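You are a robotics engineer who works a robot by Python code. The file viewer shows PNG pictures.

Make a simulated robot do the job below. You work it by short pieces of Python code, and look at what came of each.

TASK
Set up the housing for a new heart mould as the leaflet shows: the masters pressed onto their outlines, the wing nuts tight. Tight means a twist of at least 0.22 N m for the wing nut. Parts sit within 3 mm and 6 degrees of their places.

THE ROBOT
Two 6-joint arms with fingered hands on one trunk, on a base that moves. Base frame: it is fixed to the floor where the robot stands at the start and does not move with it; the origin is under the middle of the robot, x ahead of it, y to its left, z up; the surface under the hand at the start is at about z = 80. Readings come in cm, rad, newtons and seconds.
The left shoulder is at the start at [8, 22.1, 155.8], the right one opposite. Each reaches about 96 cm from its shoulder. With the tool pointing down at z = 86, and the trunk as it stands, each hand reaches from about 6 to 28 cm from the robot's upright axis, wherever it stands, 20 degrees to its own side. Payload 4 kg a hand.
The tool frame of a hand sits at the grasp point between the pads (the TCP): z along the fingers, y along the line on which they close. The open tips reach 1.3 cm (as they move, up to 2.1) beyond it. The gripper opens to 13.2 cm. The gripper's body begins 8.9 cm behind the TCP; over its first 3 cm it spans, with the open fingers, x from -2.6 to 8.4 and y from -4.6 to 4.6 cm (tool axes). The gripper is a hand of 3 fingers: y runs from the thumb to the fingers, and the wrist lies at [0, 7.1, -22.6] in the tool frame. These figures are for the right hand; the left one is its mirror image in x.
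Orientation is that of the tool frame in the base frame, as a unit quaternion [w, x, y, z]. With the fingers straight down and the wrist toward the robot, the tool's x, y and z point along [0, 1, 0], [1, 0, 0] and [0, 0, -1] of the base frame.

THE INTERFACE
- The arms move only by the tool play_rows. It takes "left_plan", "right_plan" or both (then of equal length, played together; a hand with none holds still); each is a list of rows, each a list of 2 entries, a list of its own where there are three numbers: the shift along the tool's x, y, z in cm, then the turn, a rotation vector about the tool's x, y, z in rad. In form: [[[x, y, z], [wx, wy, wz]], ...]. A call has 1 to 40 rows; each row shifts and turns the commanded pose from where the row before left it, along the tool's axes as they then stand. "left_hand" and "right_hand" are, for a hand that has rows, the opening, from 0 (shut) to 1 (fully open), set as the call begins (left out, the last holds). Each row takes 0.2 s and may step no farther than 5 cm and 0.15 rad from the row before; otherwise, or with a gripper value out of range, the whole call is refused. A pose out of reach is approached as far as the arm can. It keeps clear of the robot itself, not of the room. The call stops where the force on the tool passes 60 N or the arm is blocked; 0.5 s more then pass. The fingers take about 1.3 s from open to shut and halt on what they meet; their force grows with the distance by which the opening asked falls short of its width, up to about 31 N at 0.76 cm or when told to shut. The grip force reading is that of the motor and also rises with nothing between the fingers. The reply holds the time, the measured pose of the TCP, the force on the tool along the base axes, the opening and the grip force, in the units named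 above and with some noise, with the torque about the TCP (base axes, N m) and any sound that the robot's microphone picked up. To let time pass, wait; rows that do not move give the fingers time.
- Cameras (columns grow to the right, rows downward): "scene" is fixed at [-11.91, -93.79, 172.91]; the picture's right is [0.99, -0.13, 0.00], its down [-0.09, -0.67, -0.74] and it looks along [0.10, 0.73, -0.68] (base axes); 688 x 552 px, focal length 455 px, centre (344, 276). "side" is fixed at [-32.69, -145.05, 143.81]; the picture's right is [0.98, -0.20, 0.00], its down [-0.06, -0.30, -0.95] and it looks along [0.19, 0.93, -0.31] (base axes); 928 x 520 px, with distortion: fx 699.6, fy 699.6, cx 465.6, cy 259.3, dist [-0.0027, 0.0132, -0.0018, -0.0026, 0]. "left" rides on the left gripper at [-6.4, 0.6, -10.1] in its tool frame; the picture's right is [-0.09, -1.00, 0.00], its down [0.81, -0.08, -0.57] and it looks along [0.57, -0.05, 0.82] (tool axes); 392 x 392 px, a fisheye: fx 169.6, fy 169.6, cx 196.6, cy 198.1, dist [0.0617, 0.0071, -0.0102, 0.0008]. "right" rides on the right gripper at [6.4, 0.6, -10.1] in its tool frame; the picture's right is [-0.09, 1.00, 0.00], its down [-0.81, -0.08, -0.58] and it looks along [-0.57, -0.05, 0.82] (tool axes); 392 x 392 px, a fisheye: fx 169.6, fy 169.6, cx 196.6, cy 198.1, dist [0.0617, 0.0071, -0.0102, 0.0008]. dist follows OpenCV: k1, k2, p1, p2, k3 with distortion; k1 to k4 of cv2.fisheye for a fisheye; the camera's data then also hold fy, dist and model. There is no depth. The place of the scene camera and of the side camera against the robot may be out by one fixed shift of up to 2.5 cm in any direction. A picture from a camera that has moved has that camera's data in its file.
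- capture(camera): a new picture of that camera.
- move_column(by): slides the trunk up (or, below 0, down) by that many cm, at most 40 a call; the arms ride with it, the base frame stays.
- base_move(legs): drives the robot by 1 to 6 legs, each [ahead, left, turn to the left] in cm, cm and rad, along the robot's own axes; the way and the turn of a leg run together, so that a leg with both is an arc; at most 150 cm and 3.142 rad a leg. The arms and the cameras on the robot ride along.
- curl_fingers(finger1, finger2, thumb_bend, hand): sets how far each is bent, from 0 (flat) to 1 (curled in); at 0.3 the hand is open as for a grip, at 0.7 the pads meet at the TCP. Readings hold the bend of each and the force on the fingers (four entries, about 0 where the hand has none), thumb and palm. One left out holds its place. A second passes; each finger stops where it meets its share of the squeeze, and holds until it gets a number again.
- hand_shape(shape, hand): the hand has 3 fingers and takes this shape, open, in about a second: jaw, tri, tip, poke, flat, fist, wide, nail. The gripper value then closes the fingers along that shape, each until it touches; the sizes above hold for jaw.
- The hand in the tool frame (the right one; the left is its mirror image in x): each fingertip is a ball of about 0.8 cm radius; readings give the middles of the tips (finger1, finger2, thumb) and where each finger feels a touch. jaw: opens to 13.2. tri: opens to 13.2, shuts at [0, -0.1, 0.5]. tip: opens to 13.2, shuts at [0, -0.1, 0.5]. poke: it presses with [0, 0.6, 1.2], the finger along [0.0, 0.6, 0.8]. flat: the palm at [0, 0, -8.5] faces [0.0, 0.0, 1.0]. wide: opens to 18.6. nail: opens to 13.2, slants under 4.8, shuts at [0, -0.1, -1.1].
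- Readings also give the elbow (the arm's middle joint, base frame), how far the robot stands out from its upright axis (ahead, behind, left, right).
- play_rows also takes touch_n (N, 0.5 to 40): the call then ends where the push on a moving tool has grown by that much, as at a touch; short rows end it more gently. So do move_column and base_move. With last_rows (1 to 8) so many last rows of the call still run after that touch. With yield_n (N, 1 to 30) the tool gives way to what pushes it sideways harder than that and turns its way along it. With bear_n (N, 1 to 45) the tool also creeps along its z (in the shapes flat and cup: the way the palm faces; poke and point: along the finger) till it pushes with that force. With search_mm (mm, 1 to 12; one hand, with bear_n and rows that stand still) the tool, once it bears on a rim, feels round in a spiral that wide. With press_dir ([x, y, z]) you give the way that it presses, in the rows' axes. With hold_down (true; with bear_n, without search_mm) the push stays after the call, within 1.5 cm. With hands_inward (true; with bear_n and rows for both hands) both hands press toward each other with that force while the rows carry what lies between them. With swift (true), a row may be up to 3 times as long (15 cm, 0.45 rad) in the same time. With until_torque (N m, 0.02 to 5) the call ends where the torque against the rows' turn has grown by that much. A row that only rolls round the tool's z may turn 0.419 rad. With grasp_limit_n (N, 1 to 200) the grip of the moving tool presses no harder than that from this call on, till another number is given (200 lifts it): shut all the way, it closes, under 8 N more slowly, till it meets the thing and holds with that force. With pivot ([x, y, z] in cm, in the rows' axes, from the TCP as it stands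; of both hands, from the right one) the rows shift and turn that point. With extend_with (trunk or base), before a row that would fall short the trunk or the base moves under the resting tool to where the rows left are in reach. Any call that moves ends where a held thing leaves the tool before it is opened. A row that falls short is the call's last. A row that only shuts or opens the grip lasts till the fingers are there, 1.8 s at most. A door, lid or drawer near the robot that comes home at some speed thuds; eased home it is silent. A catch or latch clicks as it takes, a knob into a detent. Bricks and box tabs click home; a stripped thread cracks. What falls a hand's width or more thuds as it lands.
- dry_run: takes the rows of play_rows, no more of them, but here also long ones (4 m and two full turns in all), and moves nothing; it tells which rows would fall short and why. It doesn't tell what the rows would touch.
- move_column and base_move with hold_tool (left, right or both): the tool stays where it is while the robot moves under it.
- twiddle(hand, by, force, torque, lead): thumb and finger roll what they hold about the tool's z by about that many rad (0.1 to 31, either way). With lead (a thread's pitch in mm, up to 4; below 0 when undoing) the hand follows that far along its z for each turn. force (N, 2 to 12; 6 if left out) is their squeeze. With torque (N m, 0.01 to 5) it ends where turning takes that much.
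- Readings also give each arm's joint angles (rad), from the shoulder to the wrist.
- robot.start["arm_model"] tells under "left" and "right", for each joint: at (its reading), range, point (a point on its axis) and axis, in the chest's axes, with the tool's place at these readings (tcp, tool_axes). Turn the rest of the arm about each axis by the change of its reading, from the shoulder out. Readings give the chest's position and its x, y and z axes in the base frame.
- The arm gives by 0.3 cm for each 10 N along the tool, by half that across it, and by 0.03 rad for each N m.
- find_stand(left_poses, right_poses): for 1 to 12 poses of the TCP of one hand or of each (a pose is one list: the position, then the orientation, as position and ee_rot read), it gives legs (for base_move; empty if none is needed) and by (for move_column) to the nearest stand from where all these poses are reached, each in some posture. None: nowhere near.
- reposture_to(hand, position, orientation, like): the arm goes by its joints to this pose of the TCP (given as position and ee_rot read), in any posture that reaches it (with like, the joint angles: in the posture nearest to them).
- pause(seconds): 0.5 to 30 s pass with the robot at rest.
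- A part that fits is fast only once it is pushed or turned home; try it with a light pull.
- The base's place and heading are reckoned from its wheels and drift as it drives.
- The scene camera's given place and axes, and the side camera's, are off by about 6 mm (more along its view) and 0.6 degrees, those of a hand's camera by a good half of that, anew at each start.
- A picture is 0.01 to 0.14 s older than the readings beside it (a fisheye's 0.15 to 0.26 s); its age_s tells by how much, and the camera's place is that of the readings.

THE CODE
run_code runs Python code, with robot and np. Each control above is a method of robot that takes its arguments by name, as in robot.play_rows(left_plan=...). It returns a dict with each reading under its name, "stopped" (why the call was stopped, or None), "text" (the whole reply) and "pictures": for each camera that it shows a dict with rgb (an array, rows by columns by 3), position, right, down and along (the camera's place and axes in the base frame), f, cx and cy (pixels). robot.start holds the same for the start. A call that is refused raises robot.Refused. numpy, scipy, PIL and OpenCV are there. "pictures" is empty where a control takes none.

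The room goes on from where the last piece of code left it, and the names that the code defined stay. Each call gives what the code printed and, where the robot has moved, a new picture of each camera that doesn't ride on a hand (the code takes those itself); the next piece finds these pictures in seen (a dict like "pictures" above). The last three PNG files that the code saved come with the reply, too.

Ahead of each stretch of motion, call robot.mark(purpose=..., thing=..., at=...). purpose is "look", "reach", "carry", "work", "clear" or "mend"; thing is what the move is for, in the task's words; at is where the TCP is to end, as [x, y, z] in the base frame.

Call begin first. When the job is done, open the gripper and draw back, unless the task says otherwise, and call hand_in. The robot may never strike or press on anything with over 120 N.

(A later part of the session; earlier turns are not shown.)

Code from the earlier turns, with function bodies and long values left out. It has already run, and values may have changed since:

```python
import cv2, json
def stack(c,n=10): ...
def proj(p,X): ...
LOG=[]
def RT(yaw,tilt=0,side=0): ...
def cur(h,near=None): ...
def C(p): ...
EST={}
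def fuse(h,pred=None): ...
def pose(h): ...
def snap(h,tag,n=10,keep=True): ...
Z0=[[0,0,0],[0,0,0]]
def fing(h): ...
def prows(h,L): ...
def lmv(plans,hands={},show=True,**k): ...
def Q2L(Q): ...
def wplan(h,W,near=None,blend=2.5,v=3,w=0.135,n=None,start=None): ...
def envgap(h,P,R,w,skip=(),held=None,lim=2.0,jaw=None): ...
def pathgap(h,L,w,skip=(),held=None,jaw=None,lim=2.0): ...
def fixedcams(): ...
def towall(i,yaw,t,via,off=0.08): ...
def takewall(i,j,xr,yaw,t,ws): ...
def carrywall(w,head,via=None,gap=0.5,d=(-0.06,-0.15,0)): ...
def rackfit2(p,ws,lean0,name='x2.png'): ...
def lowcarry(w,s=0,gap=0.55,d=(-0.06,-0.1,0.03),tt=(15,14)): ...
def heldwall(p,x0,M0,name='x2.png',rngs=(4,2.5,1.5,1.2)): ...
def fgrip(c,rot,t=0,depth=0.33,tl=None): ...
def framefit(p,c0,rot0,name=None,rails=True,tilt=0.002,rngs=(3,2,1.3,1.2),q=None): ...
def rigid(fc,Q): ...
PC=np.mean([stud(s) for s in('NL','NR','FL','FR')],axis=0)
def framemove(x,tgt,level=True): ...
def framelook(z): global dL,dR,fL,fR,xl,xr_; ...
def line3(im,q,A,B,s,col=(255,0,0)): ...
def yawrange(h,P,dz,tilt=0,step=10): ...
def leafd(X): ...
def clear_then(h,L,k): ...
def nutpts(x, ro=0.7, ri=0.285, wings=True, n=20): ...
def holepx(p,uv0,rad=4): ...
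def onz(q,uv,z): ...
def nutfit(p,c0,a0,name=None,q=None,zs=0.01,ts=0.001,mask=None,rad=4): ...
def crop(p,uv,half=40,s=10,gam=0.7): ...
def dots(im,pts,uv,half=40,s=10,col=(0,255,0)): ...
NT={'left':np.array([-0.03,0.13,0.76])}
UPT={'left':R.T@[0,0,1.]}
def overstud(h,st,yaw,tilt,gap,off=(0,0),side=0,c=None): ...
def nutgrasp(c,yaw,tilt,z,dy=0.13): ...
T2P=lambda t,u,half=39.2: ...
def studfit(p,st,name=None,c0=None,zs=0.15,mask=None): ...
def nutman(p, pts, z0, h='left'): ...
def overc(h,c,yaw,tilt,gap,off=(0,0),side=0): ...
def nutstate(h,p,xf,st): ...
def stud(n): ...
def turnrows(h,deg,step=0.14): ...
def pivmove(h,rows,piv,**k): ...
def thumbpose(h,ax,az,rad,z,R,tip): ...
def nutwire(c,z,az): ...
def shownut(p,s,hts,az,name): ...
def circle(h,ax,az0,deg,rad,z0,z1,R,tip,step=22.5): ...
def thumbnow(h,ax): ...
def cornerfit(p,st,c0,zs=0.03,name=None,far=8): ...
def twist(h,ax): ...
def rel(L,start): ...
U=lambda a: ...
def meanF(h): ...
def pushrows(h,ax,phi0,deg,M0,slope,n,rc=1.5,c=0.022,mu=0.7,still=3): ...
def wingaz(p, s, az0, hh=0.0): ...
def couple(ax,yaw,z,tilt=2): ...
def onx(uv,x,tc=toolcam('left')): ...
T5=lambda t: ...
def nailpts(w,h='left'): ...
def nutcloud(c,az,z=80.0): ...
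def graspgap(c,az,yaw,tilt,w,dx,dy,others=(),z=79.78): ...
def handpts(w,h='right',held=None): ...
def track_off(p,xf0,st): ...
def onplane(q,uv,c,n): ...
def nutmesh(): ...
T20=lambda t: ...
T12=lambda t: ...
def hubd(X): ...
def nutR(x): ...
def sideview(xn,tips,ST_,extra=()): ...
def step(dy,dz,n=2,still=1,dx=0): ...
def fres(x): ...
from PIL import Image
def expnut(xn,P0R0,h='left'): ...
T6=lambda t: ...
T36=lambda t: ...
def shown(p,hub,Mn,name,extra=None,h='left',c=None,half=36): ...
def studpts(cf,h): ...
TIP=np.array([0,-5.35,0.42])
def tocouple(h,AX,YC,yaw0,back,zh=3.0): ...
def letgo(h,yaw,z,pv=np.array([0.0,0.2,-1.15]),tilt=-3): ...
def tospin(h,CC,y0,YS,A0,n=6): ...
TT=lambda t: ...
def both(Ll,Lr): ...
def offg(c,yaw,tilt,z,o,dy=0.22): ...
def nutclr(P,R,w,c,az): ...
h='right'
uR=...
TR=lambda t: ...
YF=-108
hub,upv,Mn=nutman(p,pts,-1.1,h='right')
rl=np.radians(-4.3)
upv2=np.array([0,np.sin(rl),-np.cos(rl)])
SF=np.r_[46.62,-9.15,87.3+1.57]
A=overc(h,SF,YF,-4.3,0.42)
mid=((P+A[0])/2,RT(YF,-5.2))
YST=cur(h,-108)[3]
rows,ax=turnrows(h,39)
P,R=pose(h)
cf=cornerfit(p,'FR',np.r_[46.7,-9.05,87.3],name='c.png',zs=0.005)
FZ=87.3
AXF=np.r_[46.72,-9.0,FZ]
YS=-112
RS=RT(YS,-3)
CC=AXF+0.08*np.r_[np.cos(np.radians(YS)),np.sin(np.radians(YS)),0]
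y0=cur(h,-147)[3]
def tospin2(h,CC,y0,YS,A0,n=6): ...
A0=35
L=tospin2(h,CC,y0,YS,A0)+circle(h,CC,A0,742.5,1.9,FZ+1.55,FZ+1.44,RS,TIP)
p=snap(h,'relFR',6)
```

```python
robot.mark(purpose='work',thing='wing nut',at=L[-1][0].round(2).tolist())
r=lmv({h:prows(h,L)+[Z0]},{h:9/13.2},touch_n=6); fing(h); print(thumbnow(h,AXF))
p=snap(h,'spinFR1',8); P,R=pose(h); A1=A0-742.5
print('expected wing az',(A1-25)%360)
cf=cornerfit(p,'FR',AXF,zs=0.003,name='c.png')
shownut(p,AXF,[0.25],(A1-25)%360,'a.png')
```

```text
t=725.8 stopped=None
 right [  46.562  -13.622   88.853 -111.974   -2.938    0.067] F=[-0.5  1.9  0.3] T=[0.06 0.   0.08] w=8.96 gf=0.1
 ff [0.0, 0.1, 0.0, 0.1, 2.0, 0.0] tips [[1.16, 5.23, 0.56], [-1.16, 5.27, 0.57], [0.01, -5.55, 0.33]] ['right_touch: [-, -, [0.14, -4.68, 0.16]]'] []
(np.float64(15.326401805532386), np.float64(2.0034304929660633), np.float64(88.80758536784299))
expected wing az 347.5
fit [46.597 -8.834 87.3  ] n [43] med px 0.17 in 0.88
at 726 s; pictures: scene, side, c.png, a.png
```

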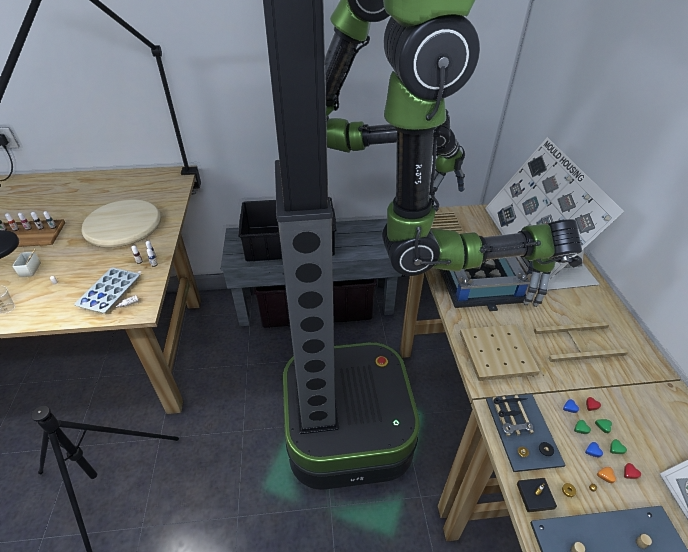

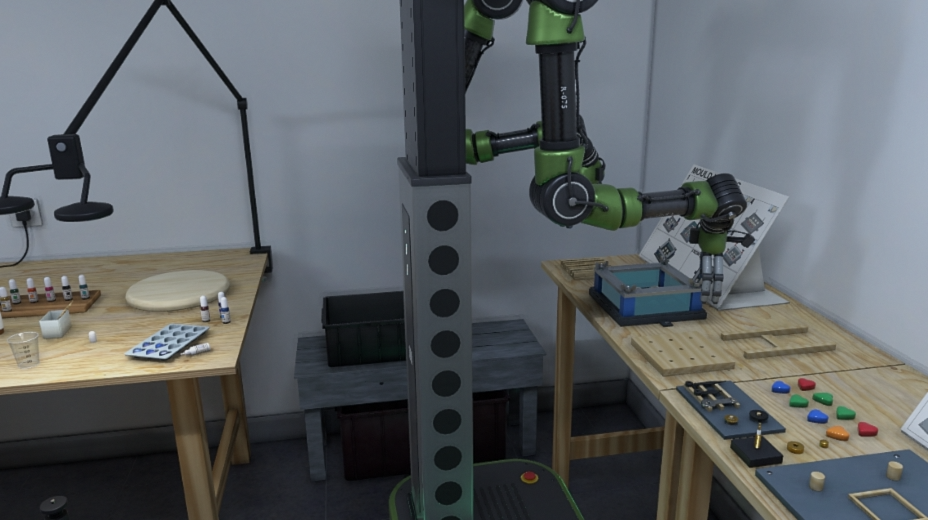

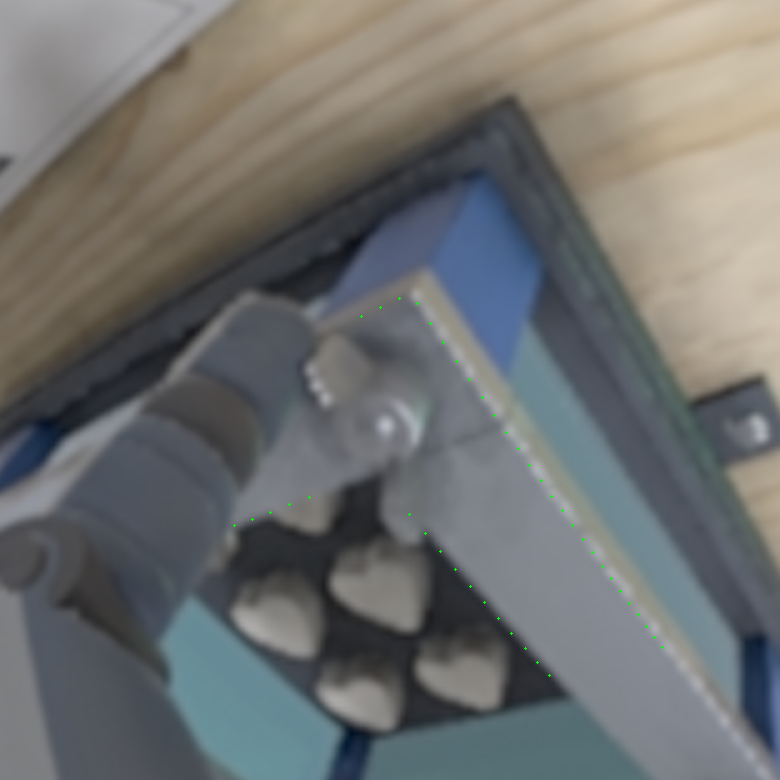

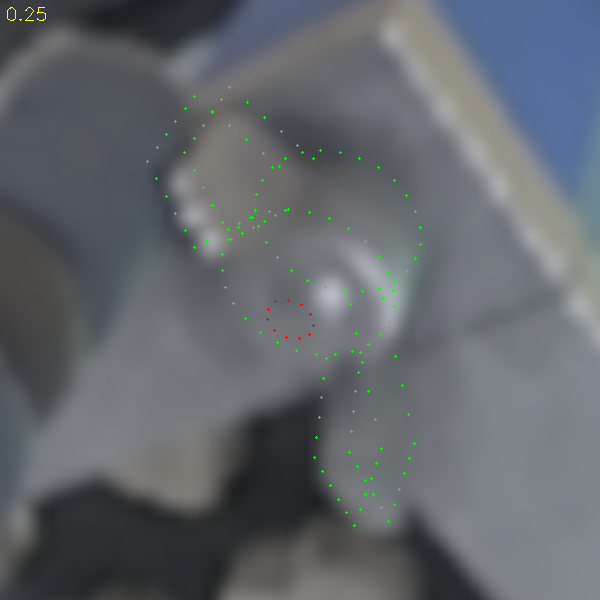

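```python
P,R=pose(h); EST[h]=(thumbpose(h,CC,A1,1.9/np.cos(np.radians(11.25))**0.67,FZ+1.44,RS,TIP)[0],RS); print('commanded - measured',EST[h][0]-P)
AXF=np.r_[46.65,-8.89,FZ]; CC=AXF+0.08*np.r_[np.cos(np.radians(YS)),np.sin(np.radians(YS)),0]
L=circle(h,CC,A1,765,1.9,FZ+1.44,FZ+1.33,RS,TIP)+circle(h,CC,A1-765,29,1.85,FZ+1.33,FZ+1.3,RS,TIP,step=11)
robot.mark(purpose='work',thing='wing nut',at=L[-1][0].round(2).tolist())
r=lmv({h:prows(h,L)+[Z0]},touch_n=12); fing(h); print(thumbnow(h,AXF)); twist(h,AXF)
p=snap(h,'spinFR2',8); q=C(p); uc=proj(q,AXF+[0,0,1.0]); Image.fromarray(crop(p,uc,36,12,gam=0.7)).save('a.png')
cf=cornerfit(p,'FR',AXF,zs=0.003)
shownut(p,cf,[0.0],-72,'b.png')
```

```text
commanded - measured [-0.003 -0.009  0.027]
t=737.5 stopped=None
 right [  45.858  -15.32    88.799 -112.239   -2.893    0.245] F=[ 4.1  6.1 -1. ] T=[-0.04  0.01 -0.13] w=9.01 gf=0.1
 ff [0.1, 0.0, 0.0, 0.1, 6.3, 0.1] tips [[1.16, 5.23, 0.56], [-1.16, 5.27, 0.57], [0.01, -5.65, 0.43]] ['right_touch: [-, -, [-0.45, -5.26, 0.07]]'] []
(np.float64(-41.16192197569821), np.float64(1.8104015655792438), np.float64(88.654772138306))
twist by wrist 0.085 | touch 2 r=1.60 az=299 z=88.99 twist by F 0.105 |F|=7.4 []
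fit [46.933 -8.757 87.3  ] n [41] med px 0.2 in 0.85
at 738 s; pictures: scene, side, a.png, b.png
```

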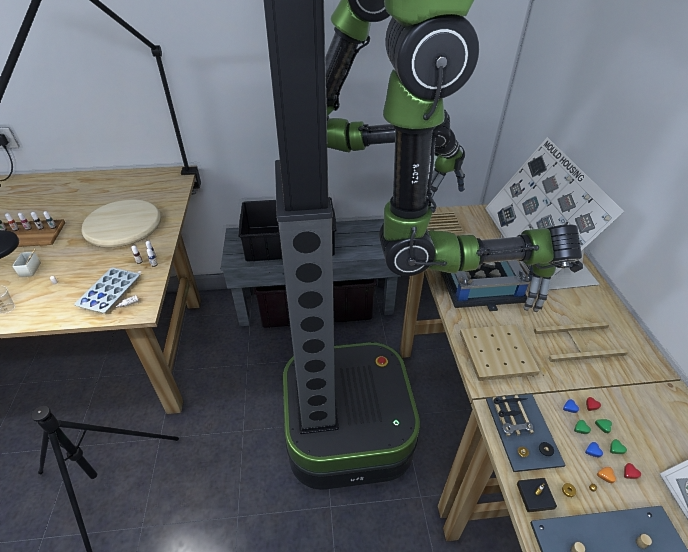

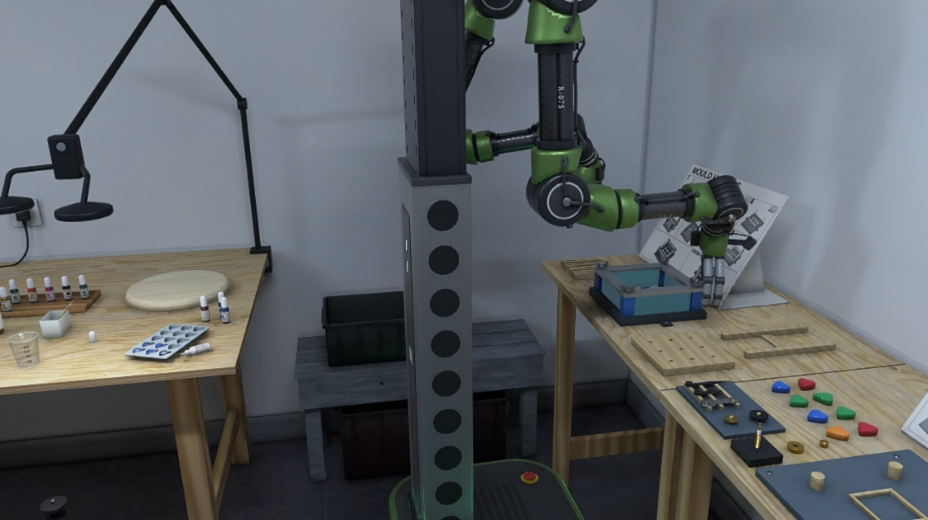

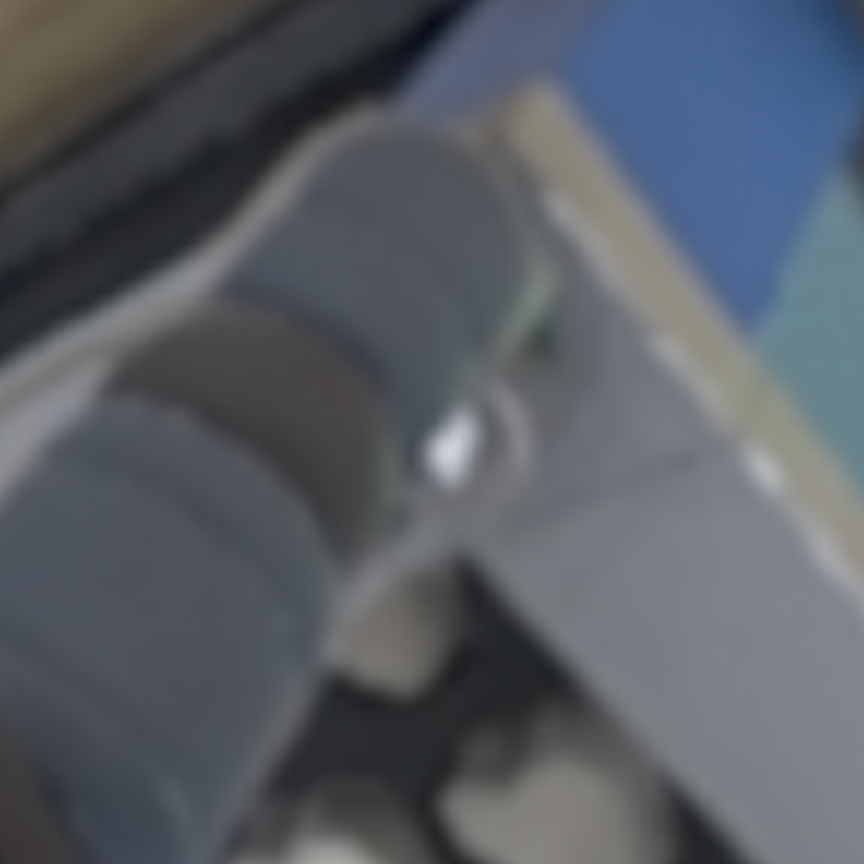

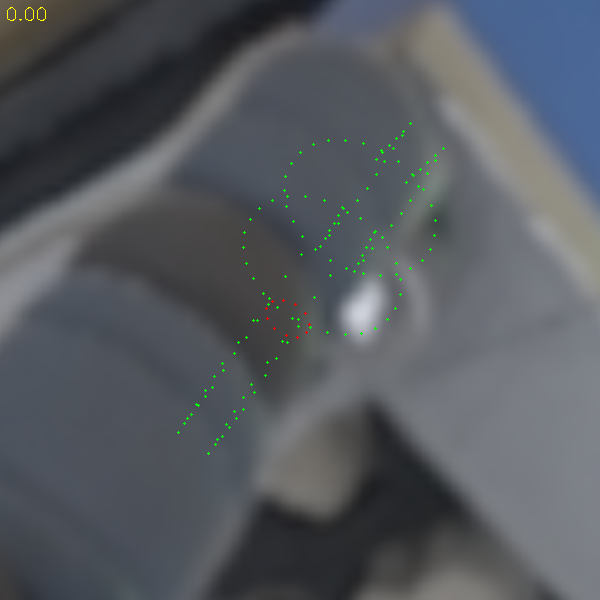

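```python
YC=-53; AXF=np.r_[46.7,-8.92,FZ]
L1,L2=tocouple(h,AXF,YC,-112,25)
d=robot.dry_run(right_plan=prows(h,L1+L2+[couple(AXF,YC,FZ+1.4)]+[couple(AXF,y,FZ+1.4) for y in np.arange(YC-7,-145,-7)]))['text']; print(d[:200])
print(pathgap(h,L1,9,lim=3),pathgap(h,L2[:4],9,lim=3),pathgap(h,L2[3:]+[couple(AXF,y,FZ+1.4) for y in np.arange(YC,-145,-7)],1.5,lim=3))
if d.startswith('every'):
    robot.mark(purpose='reach',thing='wing nut',at=couple(AXF,YC,FZ+1.4)[0].round(2).tolist())
    r=lmv({h:L1})
    p=snap(h,'offFR',8); q=C(p); uc=proj(q,AXF+[0,0,1.0]); Image.fromarray(crop(p,uc,36,12,gam=0.7)).save('a.png')
    shownut(p,AXF,[0.0],-69,'b.png')
```

```text
every row is in reach
right fingertips at the last pose, as now bent (base frame): [[42.5, -12.7, 87.1], [41.0, -10.9, 87.1], [50.5, -5.4, 86.8]]
{'pFR': 1.5, 'wR': 2.8, 'wF': 2.5, 'fR': 0.7, 'fF': 0.7, 'rodFR': 1.0} {'fR': 2.2, 'fF': 2.1, 'rodFR': 0.9, 'wF': 2.9} {'rodFR': 0.4, 'fR': 0.5, 'fF': 0.5, 'pFR': 1.3, 'wR': 1.4, 'wF': 1.3}
t=738.6 stopped=None
 right [  46.665  -15.031   90.538 -109.035   -2.036   -0.244] F=[-0.7  0.  -0.7] T=[-0.02 -0.04  0.  ] w=8.46 gf=0.1
at 739 s; pictures: scene, side, a.png, b.png
```

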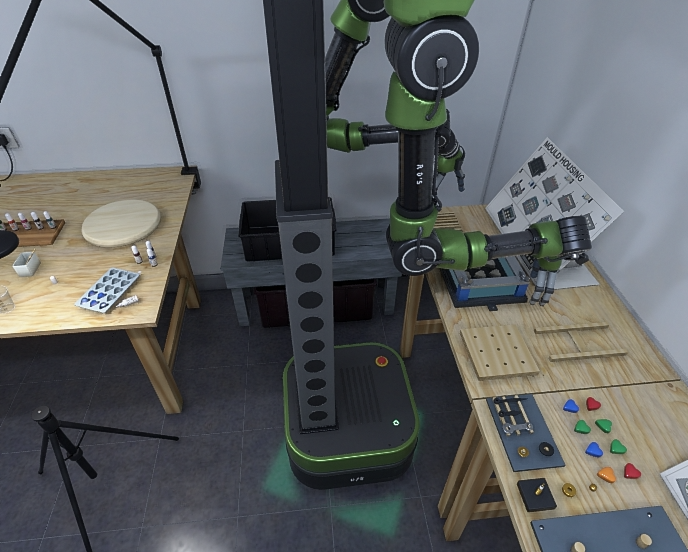

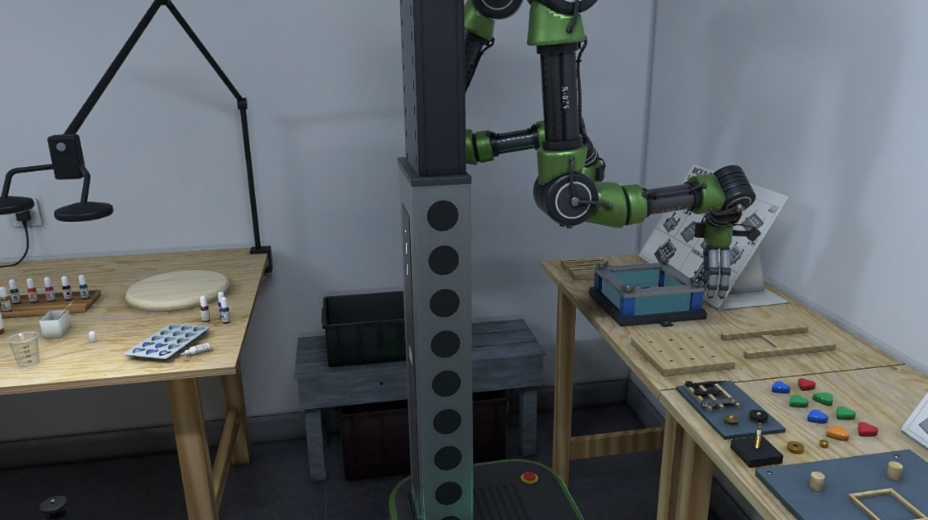

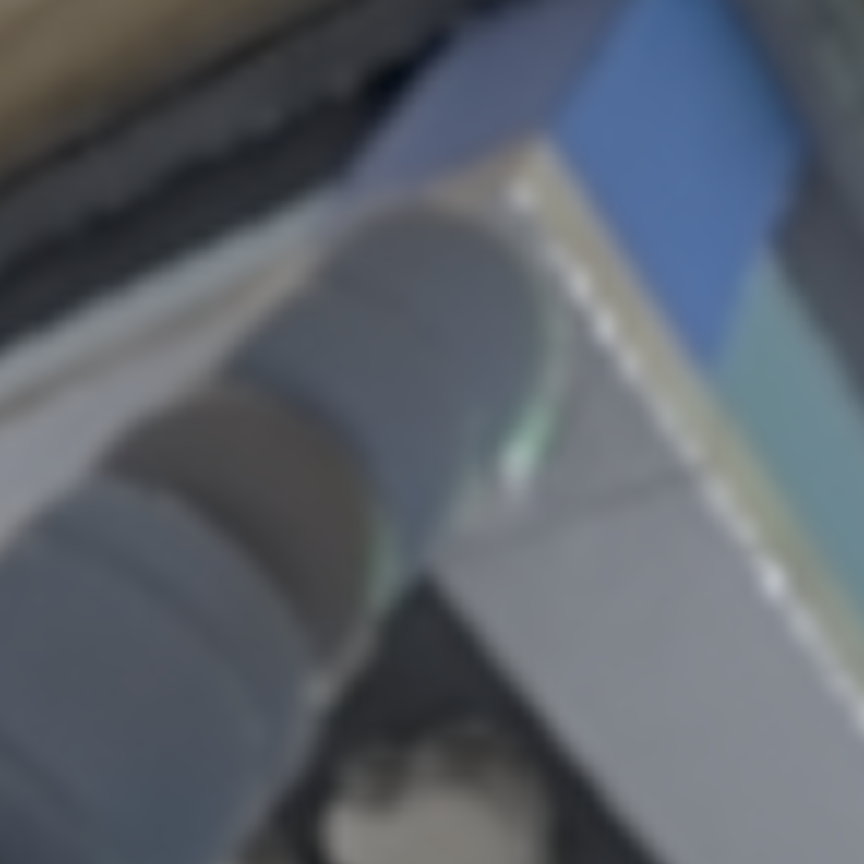

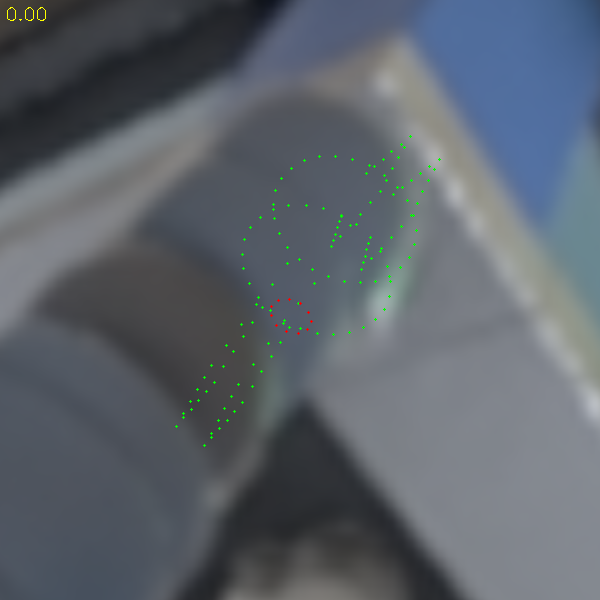

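```python
H=couple(AXF,YC,FZ+3.5); c=cur(h,-109)
W=[np.r_[(c[:2]*0.45+H[0][:2]*0.55),FZ+3.6,-109+0.4*(YC+109),0,0],np.r_[H[0][:2],FZ+2.9,YC-6,2,0],np.r_[H[0],YC,2,0]]
L2=Q2L(wplan(h,W,start=c,blend=1.0,v=1.5))
r=lmv({h:prows(h,L2)+[Z0]},{h:1.5/13.2}); fing(h)
p=snap(h,'cplFR0',10); q=C(p); uc=proj(q,AXF+[0,0,1.0]); im=crop(p,uc,36,12,gam=1.0).astype(float); Image.fromarray(np.clip((im-30)*1.9,0,255).astype(np.uint8)).save('a.png')
cf=cornerfit(p,'FR',AXF,zs=0.003,name='c.png')
shownut(p,cf,[0.0],-69,'b.png')
```

```text
t=741.2 stopped=None
 right [ 46.252  -9.246  89.669 -53.003   1.977  -0.065] F=[ 0.  -0.3  0. ] T=[0.03 0.01 0.  ] w=1.69 gf=0.1
 ff [0.0, 0.1, 0.0, 0.1, 0.0, 0.0] tips [[1.2, 1.6, -1.17], [-1.21, 1.6, -1.1], [0.05, -1.56, -1.26]] [] []
fit [46.576 -9.055 87.3  ] n [54] med px 0.11 in 1.0
at 741 s; pictures: scene, side, a.png, c.png, b.png
```

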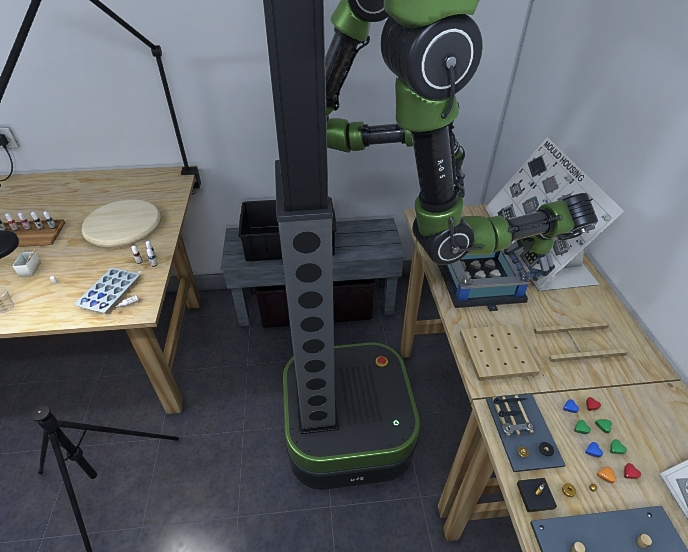

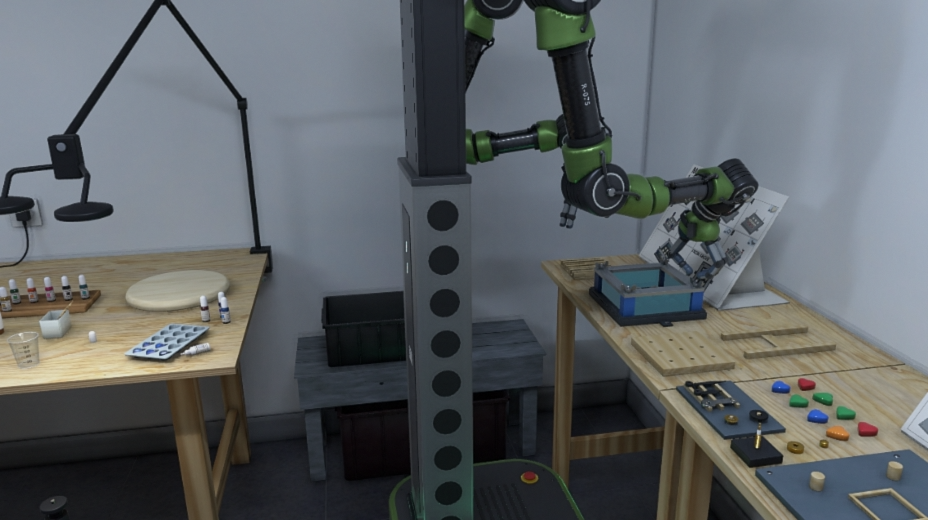

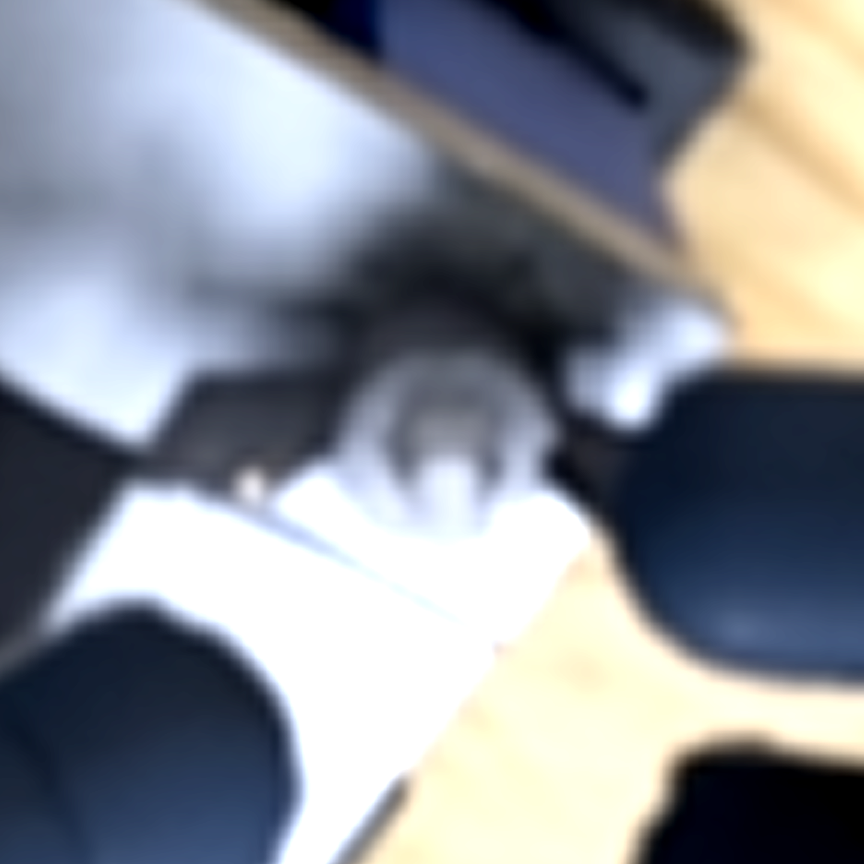

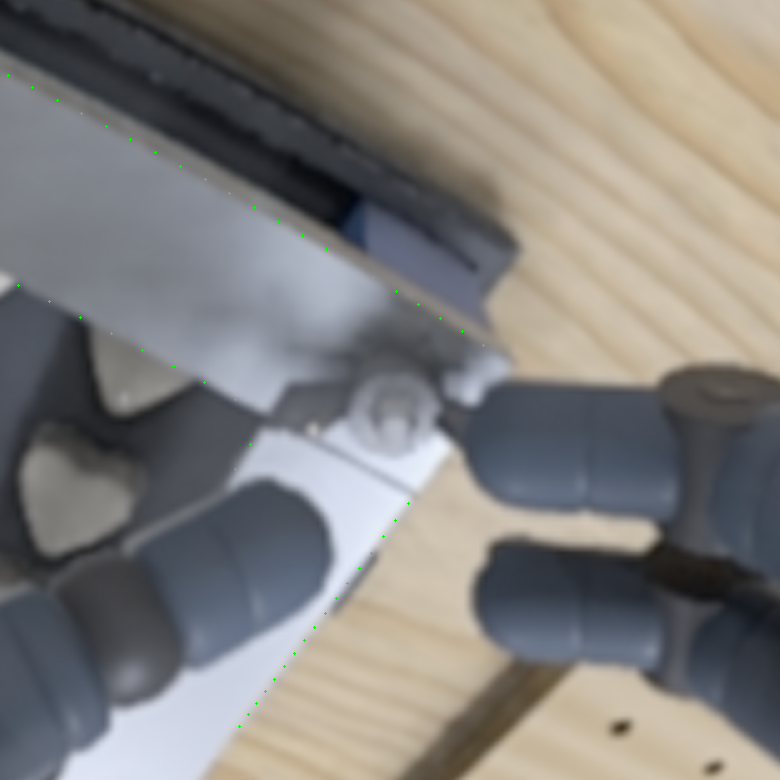

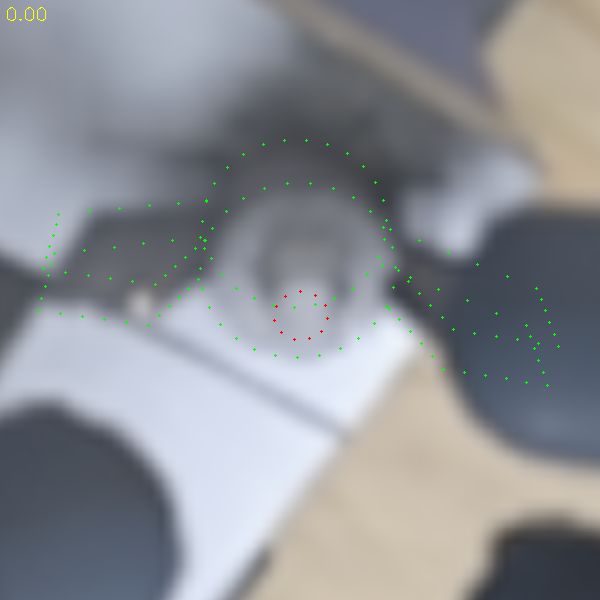

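```python
AX2=np.r_[46.59,-9.03,FZ]
L=[couple(AX2,YC,FZ+z) for z in (3.0,2.55,2.15,1.8,1.42)]
r=lmv({h:L},touch_n=5); fing(h); twist(h,AX2)
if r['stopped'] is None:
    robot.mark(purpose='work',thing='wing nut',at=couple(AX2,YC-85,FZ+1.4)[0].round(2).tolist())
    rows,ax=turnrows(h,85,0.11)
    d=robot.dry_run(right_plan=prows(h,[couple(AX2,y,FZ+1.4) for y in np.arange(YC-6,YC-90,-6)]))['text']; print(d[:60])
    if d.startswith('every'):
        r=pivmove(h,rows+[Z0]*2,[0.58,-0.02,-1.13],until_torque=0.35); twist(h,AX2)
p=snap(h,'cplFR1',8); q=C(p); uc=proj(q,AX2+[0,0,1.0]); Image.fromarray(crop(p,uc,36,12,gam=0.7)).save('a.png')
```

```text
t=742.6 stopped=None
 right [ 46.243  -9.421  87.651 -52.994   1.974  -0.057] F=[-0.5 -0.6 -0.1] T=[ 0.03  0.01 -0.01] w=1.60 gf=0.0
 ff [0.1, 0.0, 0.1, 0.0, 0.4, 0.0] tips [[1.2, 1.6, -1.17], [-1.21, 1.6, -1.1], [-0.03, -1.7, -1.24]] ['right_touch: [-, -, [0.8, -1.47, -1.21]]'] []
twist by wrist -0.010 | touch 2 r=1.44 az=115 z=88.81 twist by F 0.010 |F|=0.8 []
every row is in reach
right fingertips at the last pose, as 
t=747.9 stopped=None
 right [  46.269   -8.65    87.626 -137.321    1.52     0.328] F=[-4.7  2.9  1.1] T=[-0.09 -0.02  0.31] w=1.51 gf=0.0
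 ff [7.4, 0.1, 0.1, 0.0, 12.8, 0.1] tips [[1.2, 1.6, -1.17], [-1.21, 1.6, -1.1], [0.0, -1.6, -1.17]] ['right_touch: [[0.55, 1.51, -1.11], -, [0.63, -1.71, -1.3]]'] []
twist by wrist 0.319 | touch 0 r=1.46 az=225 z=88.78 twist by F -0.078 | touch 2 r=1.77 az=39 z=88.88 twist by F 0.092 |F|=5.6 ['left_mean force: [-0.19, 0.45, 0.13]', 'right_mean force: [-3.85, 3.36, 1.06]']
at 748 s; pictures: scene, side, a.png
```

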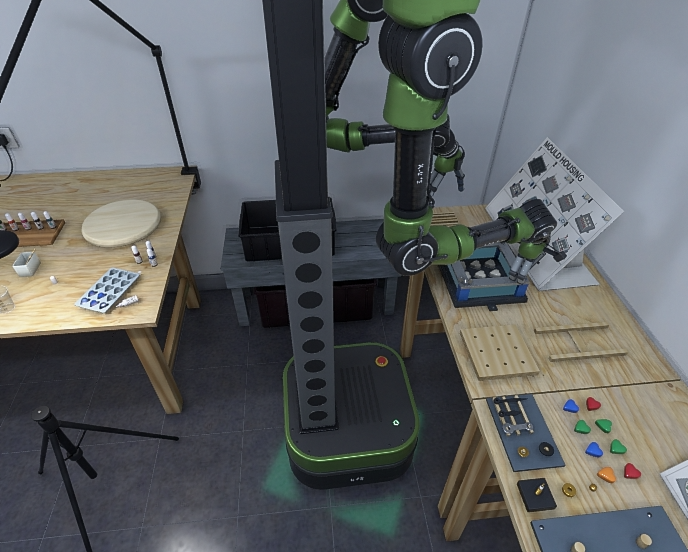

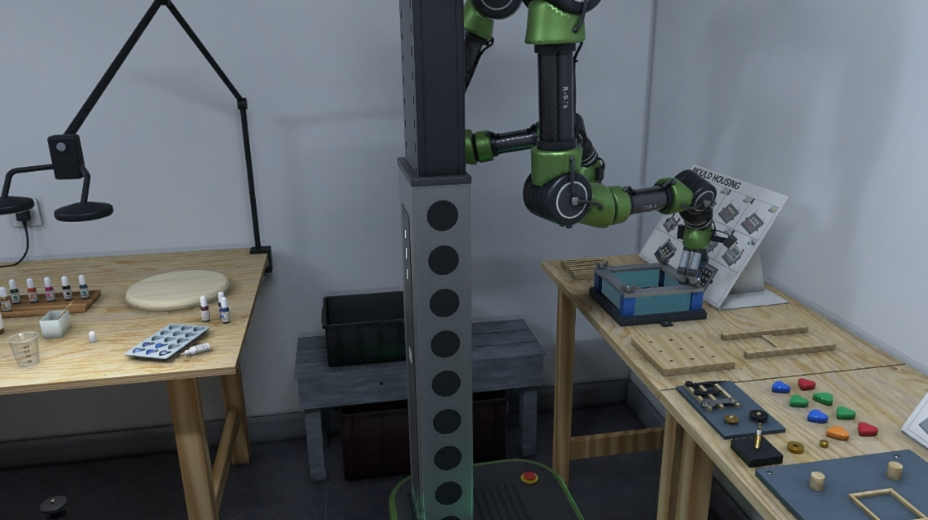

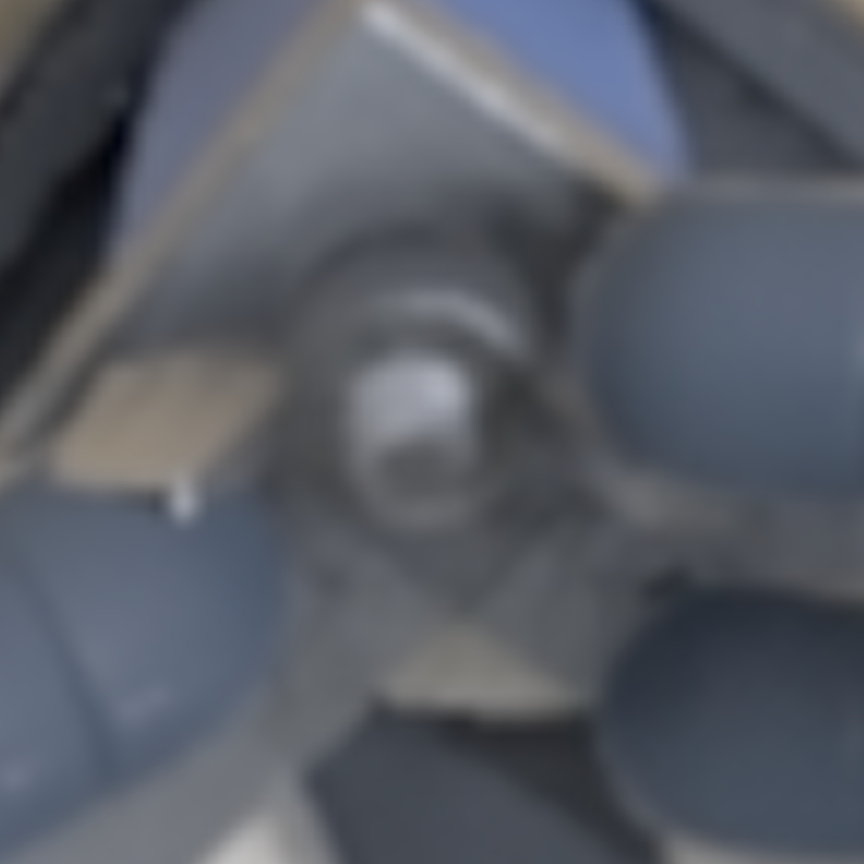

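```python
y0=cur(h,-137)[3]
B=couple(AX2,y0+7,FZ+1.45); B1=couple(AX2,y0+9,FZ+3.0); B2=couple(AX2,y0+10,FZ+5.5)
W=[np.r_[45,-12,97,y0+14,1,0],np.r_[39,-22,100,y0+22,0,0]]
LL=Q2L(wplan(h,W,start=np.r_[B2[0],y0+10,2,0],blend=3.0,v=3.2))
print(pathgap(h,LL,13.2,lim=4)); d=robot.dry_run(right_plan=prows(h,[B,B1,B2]+LL))['text']; print(d[:80])
if d.startswith('every'):
    robot.mark(purpose='clear',thing='wing nut',at=LL[-1][0].round(2).tolist())
    r=lmv({h:[B,B1,B2]}); fing(h)
    r=lmv({h:prows(h,LL)+[Z0]},{h:1.0}); fing(h)
    pr=snap('right','endR',12); fuse('left'); pl=snap('left','endL',12)
    for pp,n in((pr,'a.png'),(pl,'b.png')):
        Image.fromarray(crop(pp,proj(C(pp),np.r_[PC[:2],85]),90,5,gam=0.75)).save(n)
    ps=stack('scene',10); Image.fromarray(crop(ps,[484,275],55,8,gam=0.8)).save('c.png')
```

```text
{}
every row is in reach
right fingertips at the last pose, as now bent (base frame
t=749.1 stopped=None
 right [  46.196   -8.806   91.615 -127.546    2.108   -0.26 ] F=[ 0.6  0.5 -0.2] T=[0. 0. 0.] w=1.51 gf=0.1
 ff [0.1, 0.1, 0.1, 0.1, 0.1, 0.0] tips [[1.2, 1.52, -1.02], [-1.21, 1.6, -1.1], [0.0, -1.6, -1.17]] [] []
t=751.2 stopped=None
 right [  38.729  -21.835  100.233 -115.886    0.048    0.084] F=[ 0.3 -0.2 -0.8] T=[-0.03  0.    0.01] w=13.11 gf=0.1
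 ff [0.0, 0.0, 0.0, 0.0, 0.1, 0.0] tips [[1.16, 7.4, 0.47], [-1.11, 7.37, 0.48], [0.04, -7.56, 0.41]] [] []
at 751 s; pictures: scene, side, a.png, b.png, c.png
```

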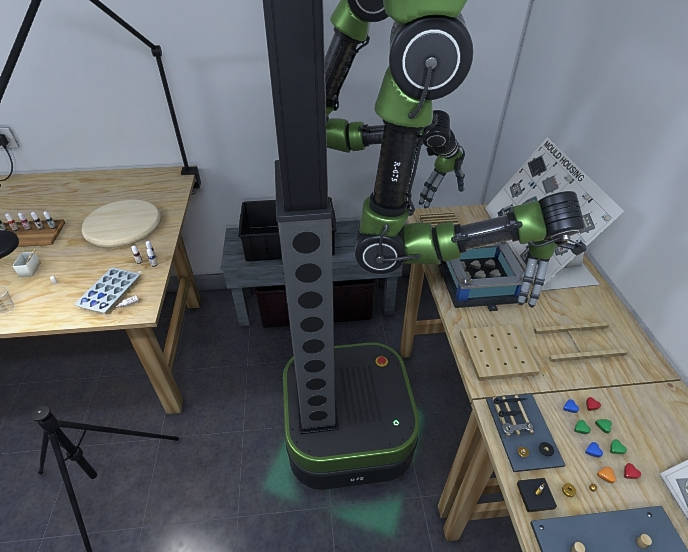

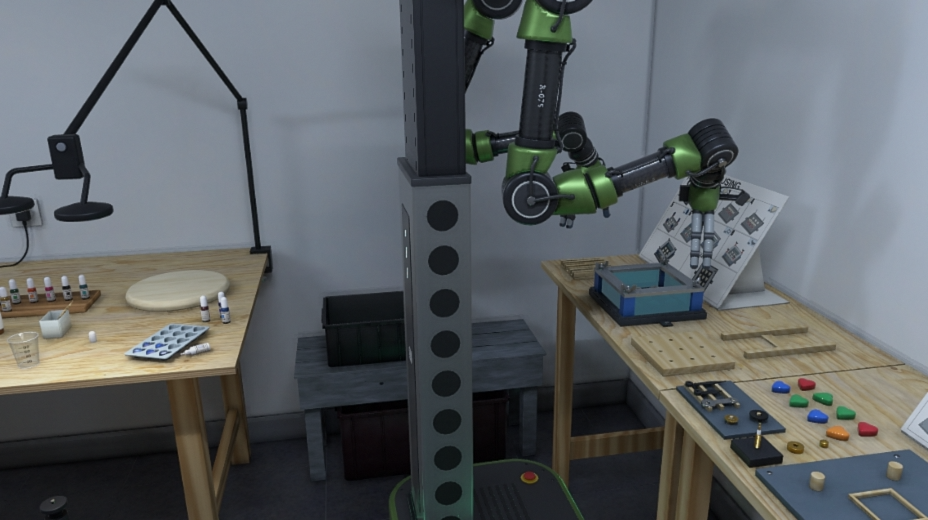

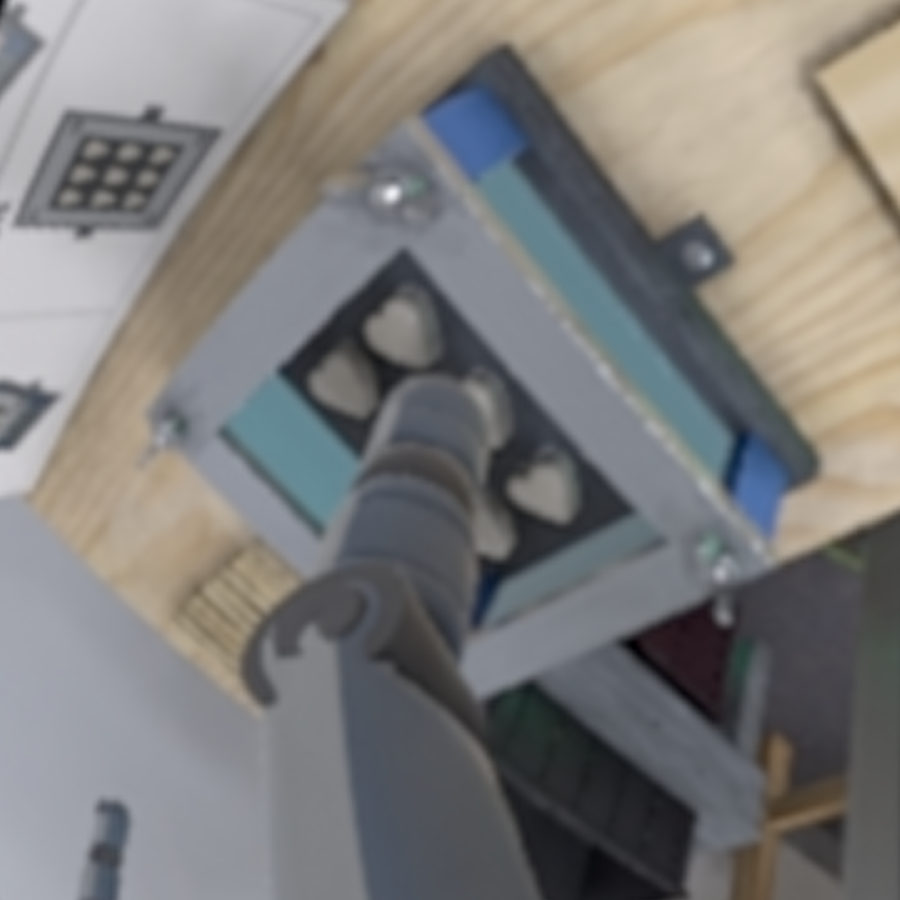

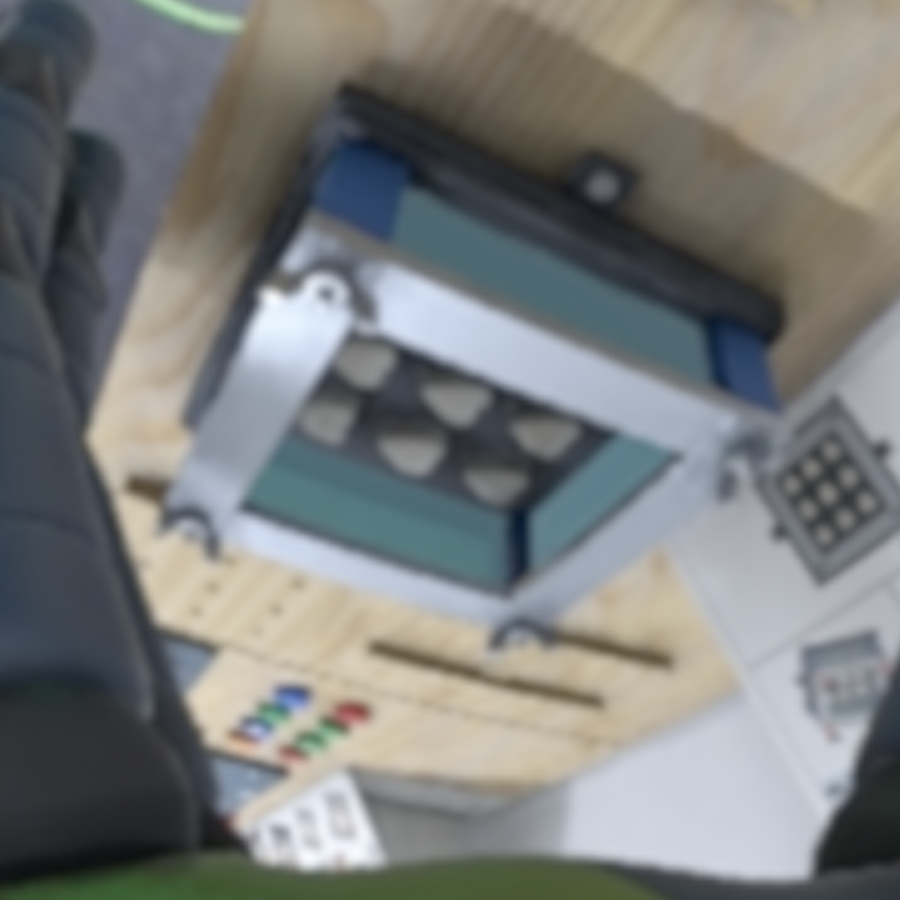

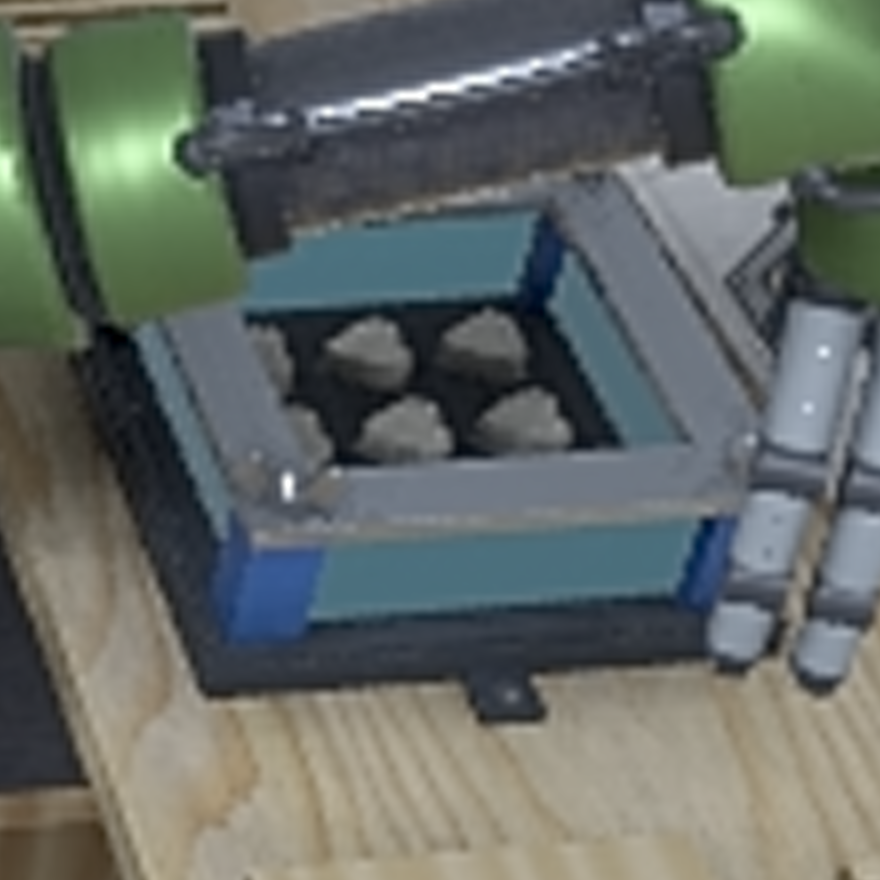

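```python
s0=robot.start['pictures']
for cam,n,box in(('side','a.png',(520,130,928,520)),('scene','b.png',(380,120,688,552))):
    now=stack(cam,8)['rgb']; old=np.asarray(s0[cam]['rgb'],float); x0,y0_,x1,y1=box
    A=old[y0_:y1,x0:x1]; B_=now[y0_:y1,x0:x1]; D=np.clip(np.abs(cv2.GaussianBlur(A,(3,3),0)-cv2.GaussianBlur(B_,(3,3),0))*4,0,255)
    Image.fromarray(cv2.resize(np.hstack([A,B_,D]).astype(np.uint8),None,fx=1.6,fy=1.6,interpolation=cv2.INTER_CUBIC)).save(n)
print([l for L_ in LOG[-60:] for l in L_.get('text','').split('\n') if 'heard' in l or 'sound' in l])
```

```text
[]
at 751 s; pictures: a.png, b.png
```

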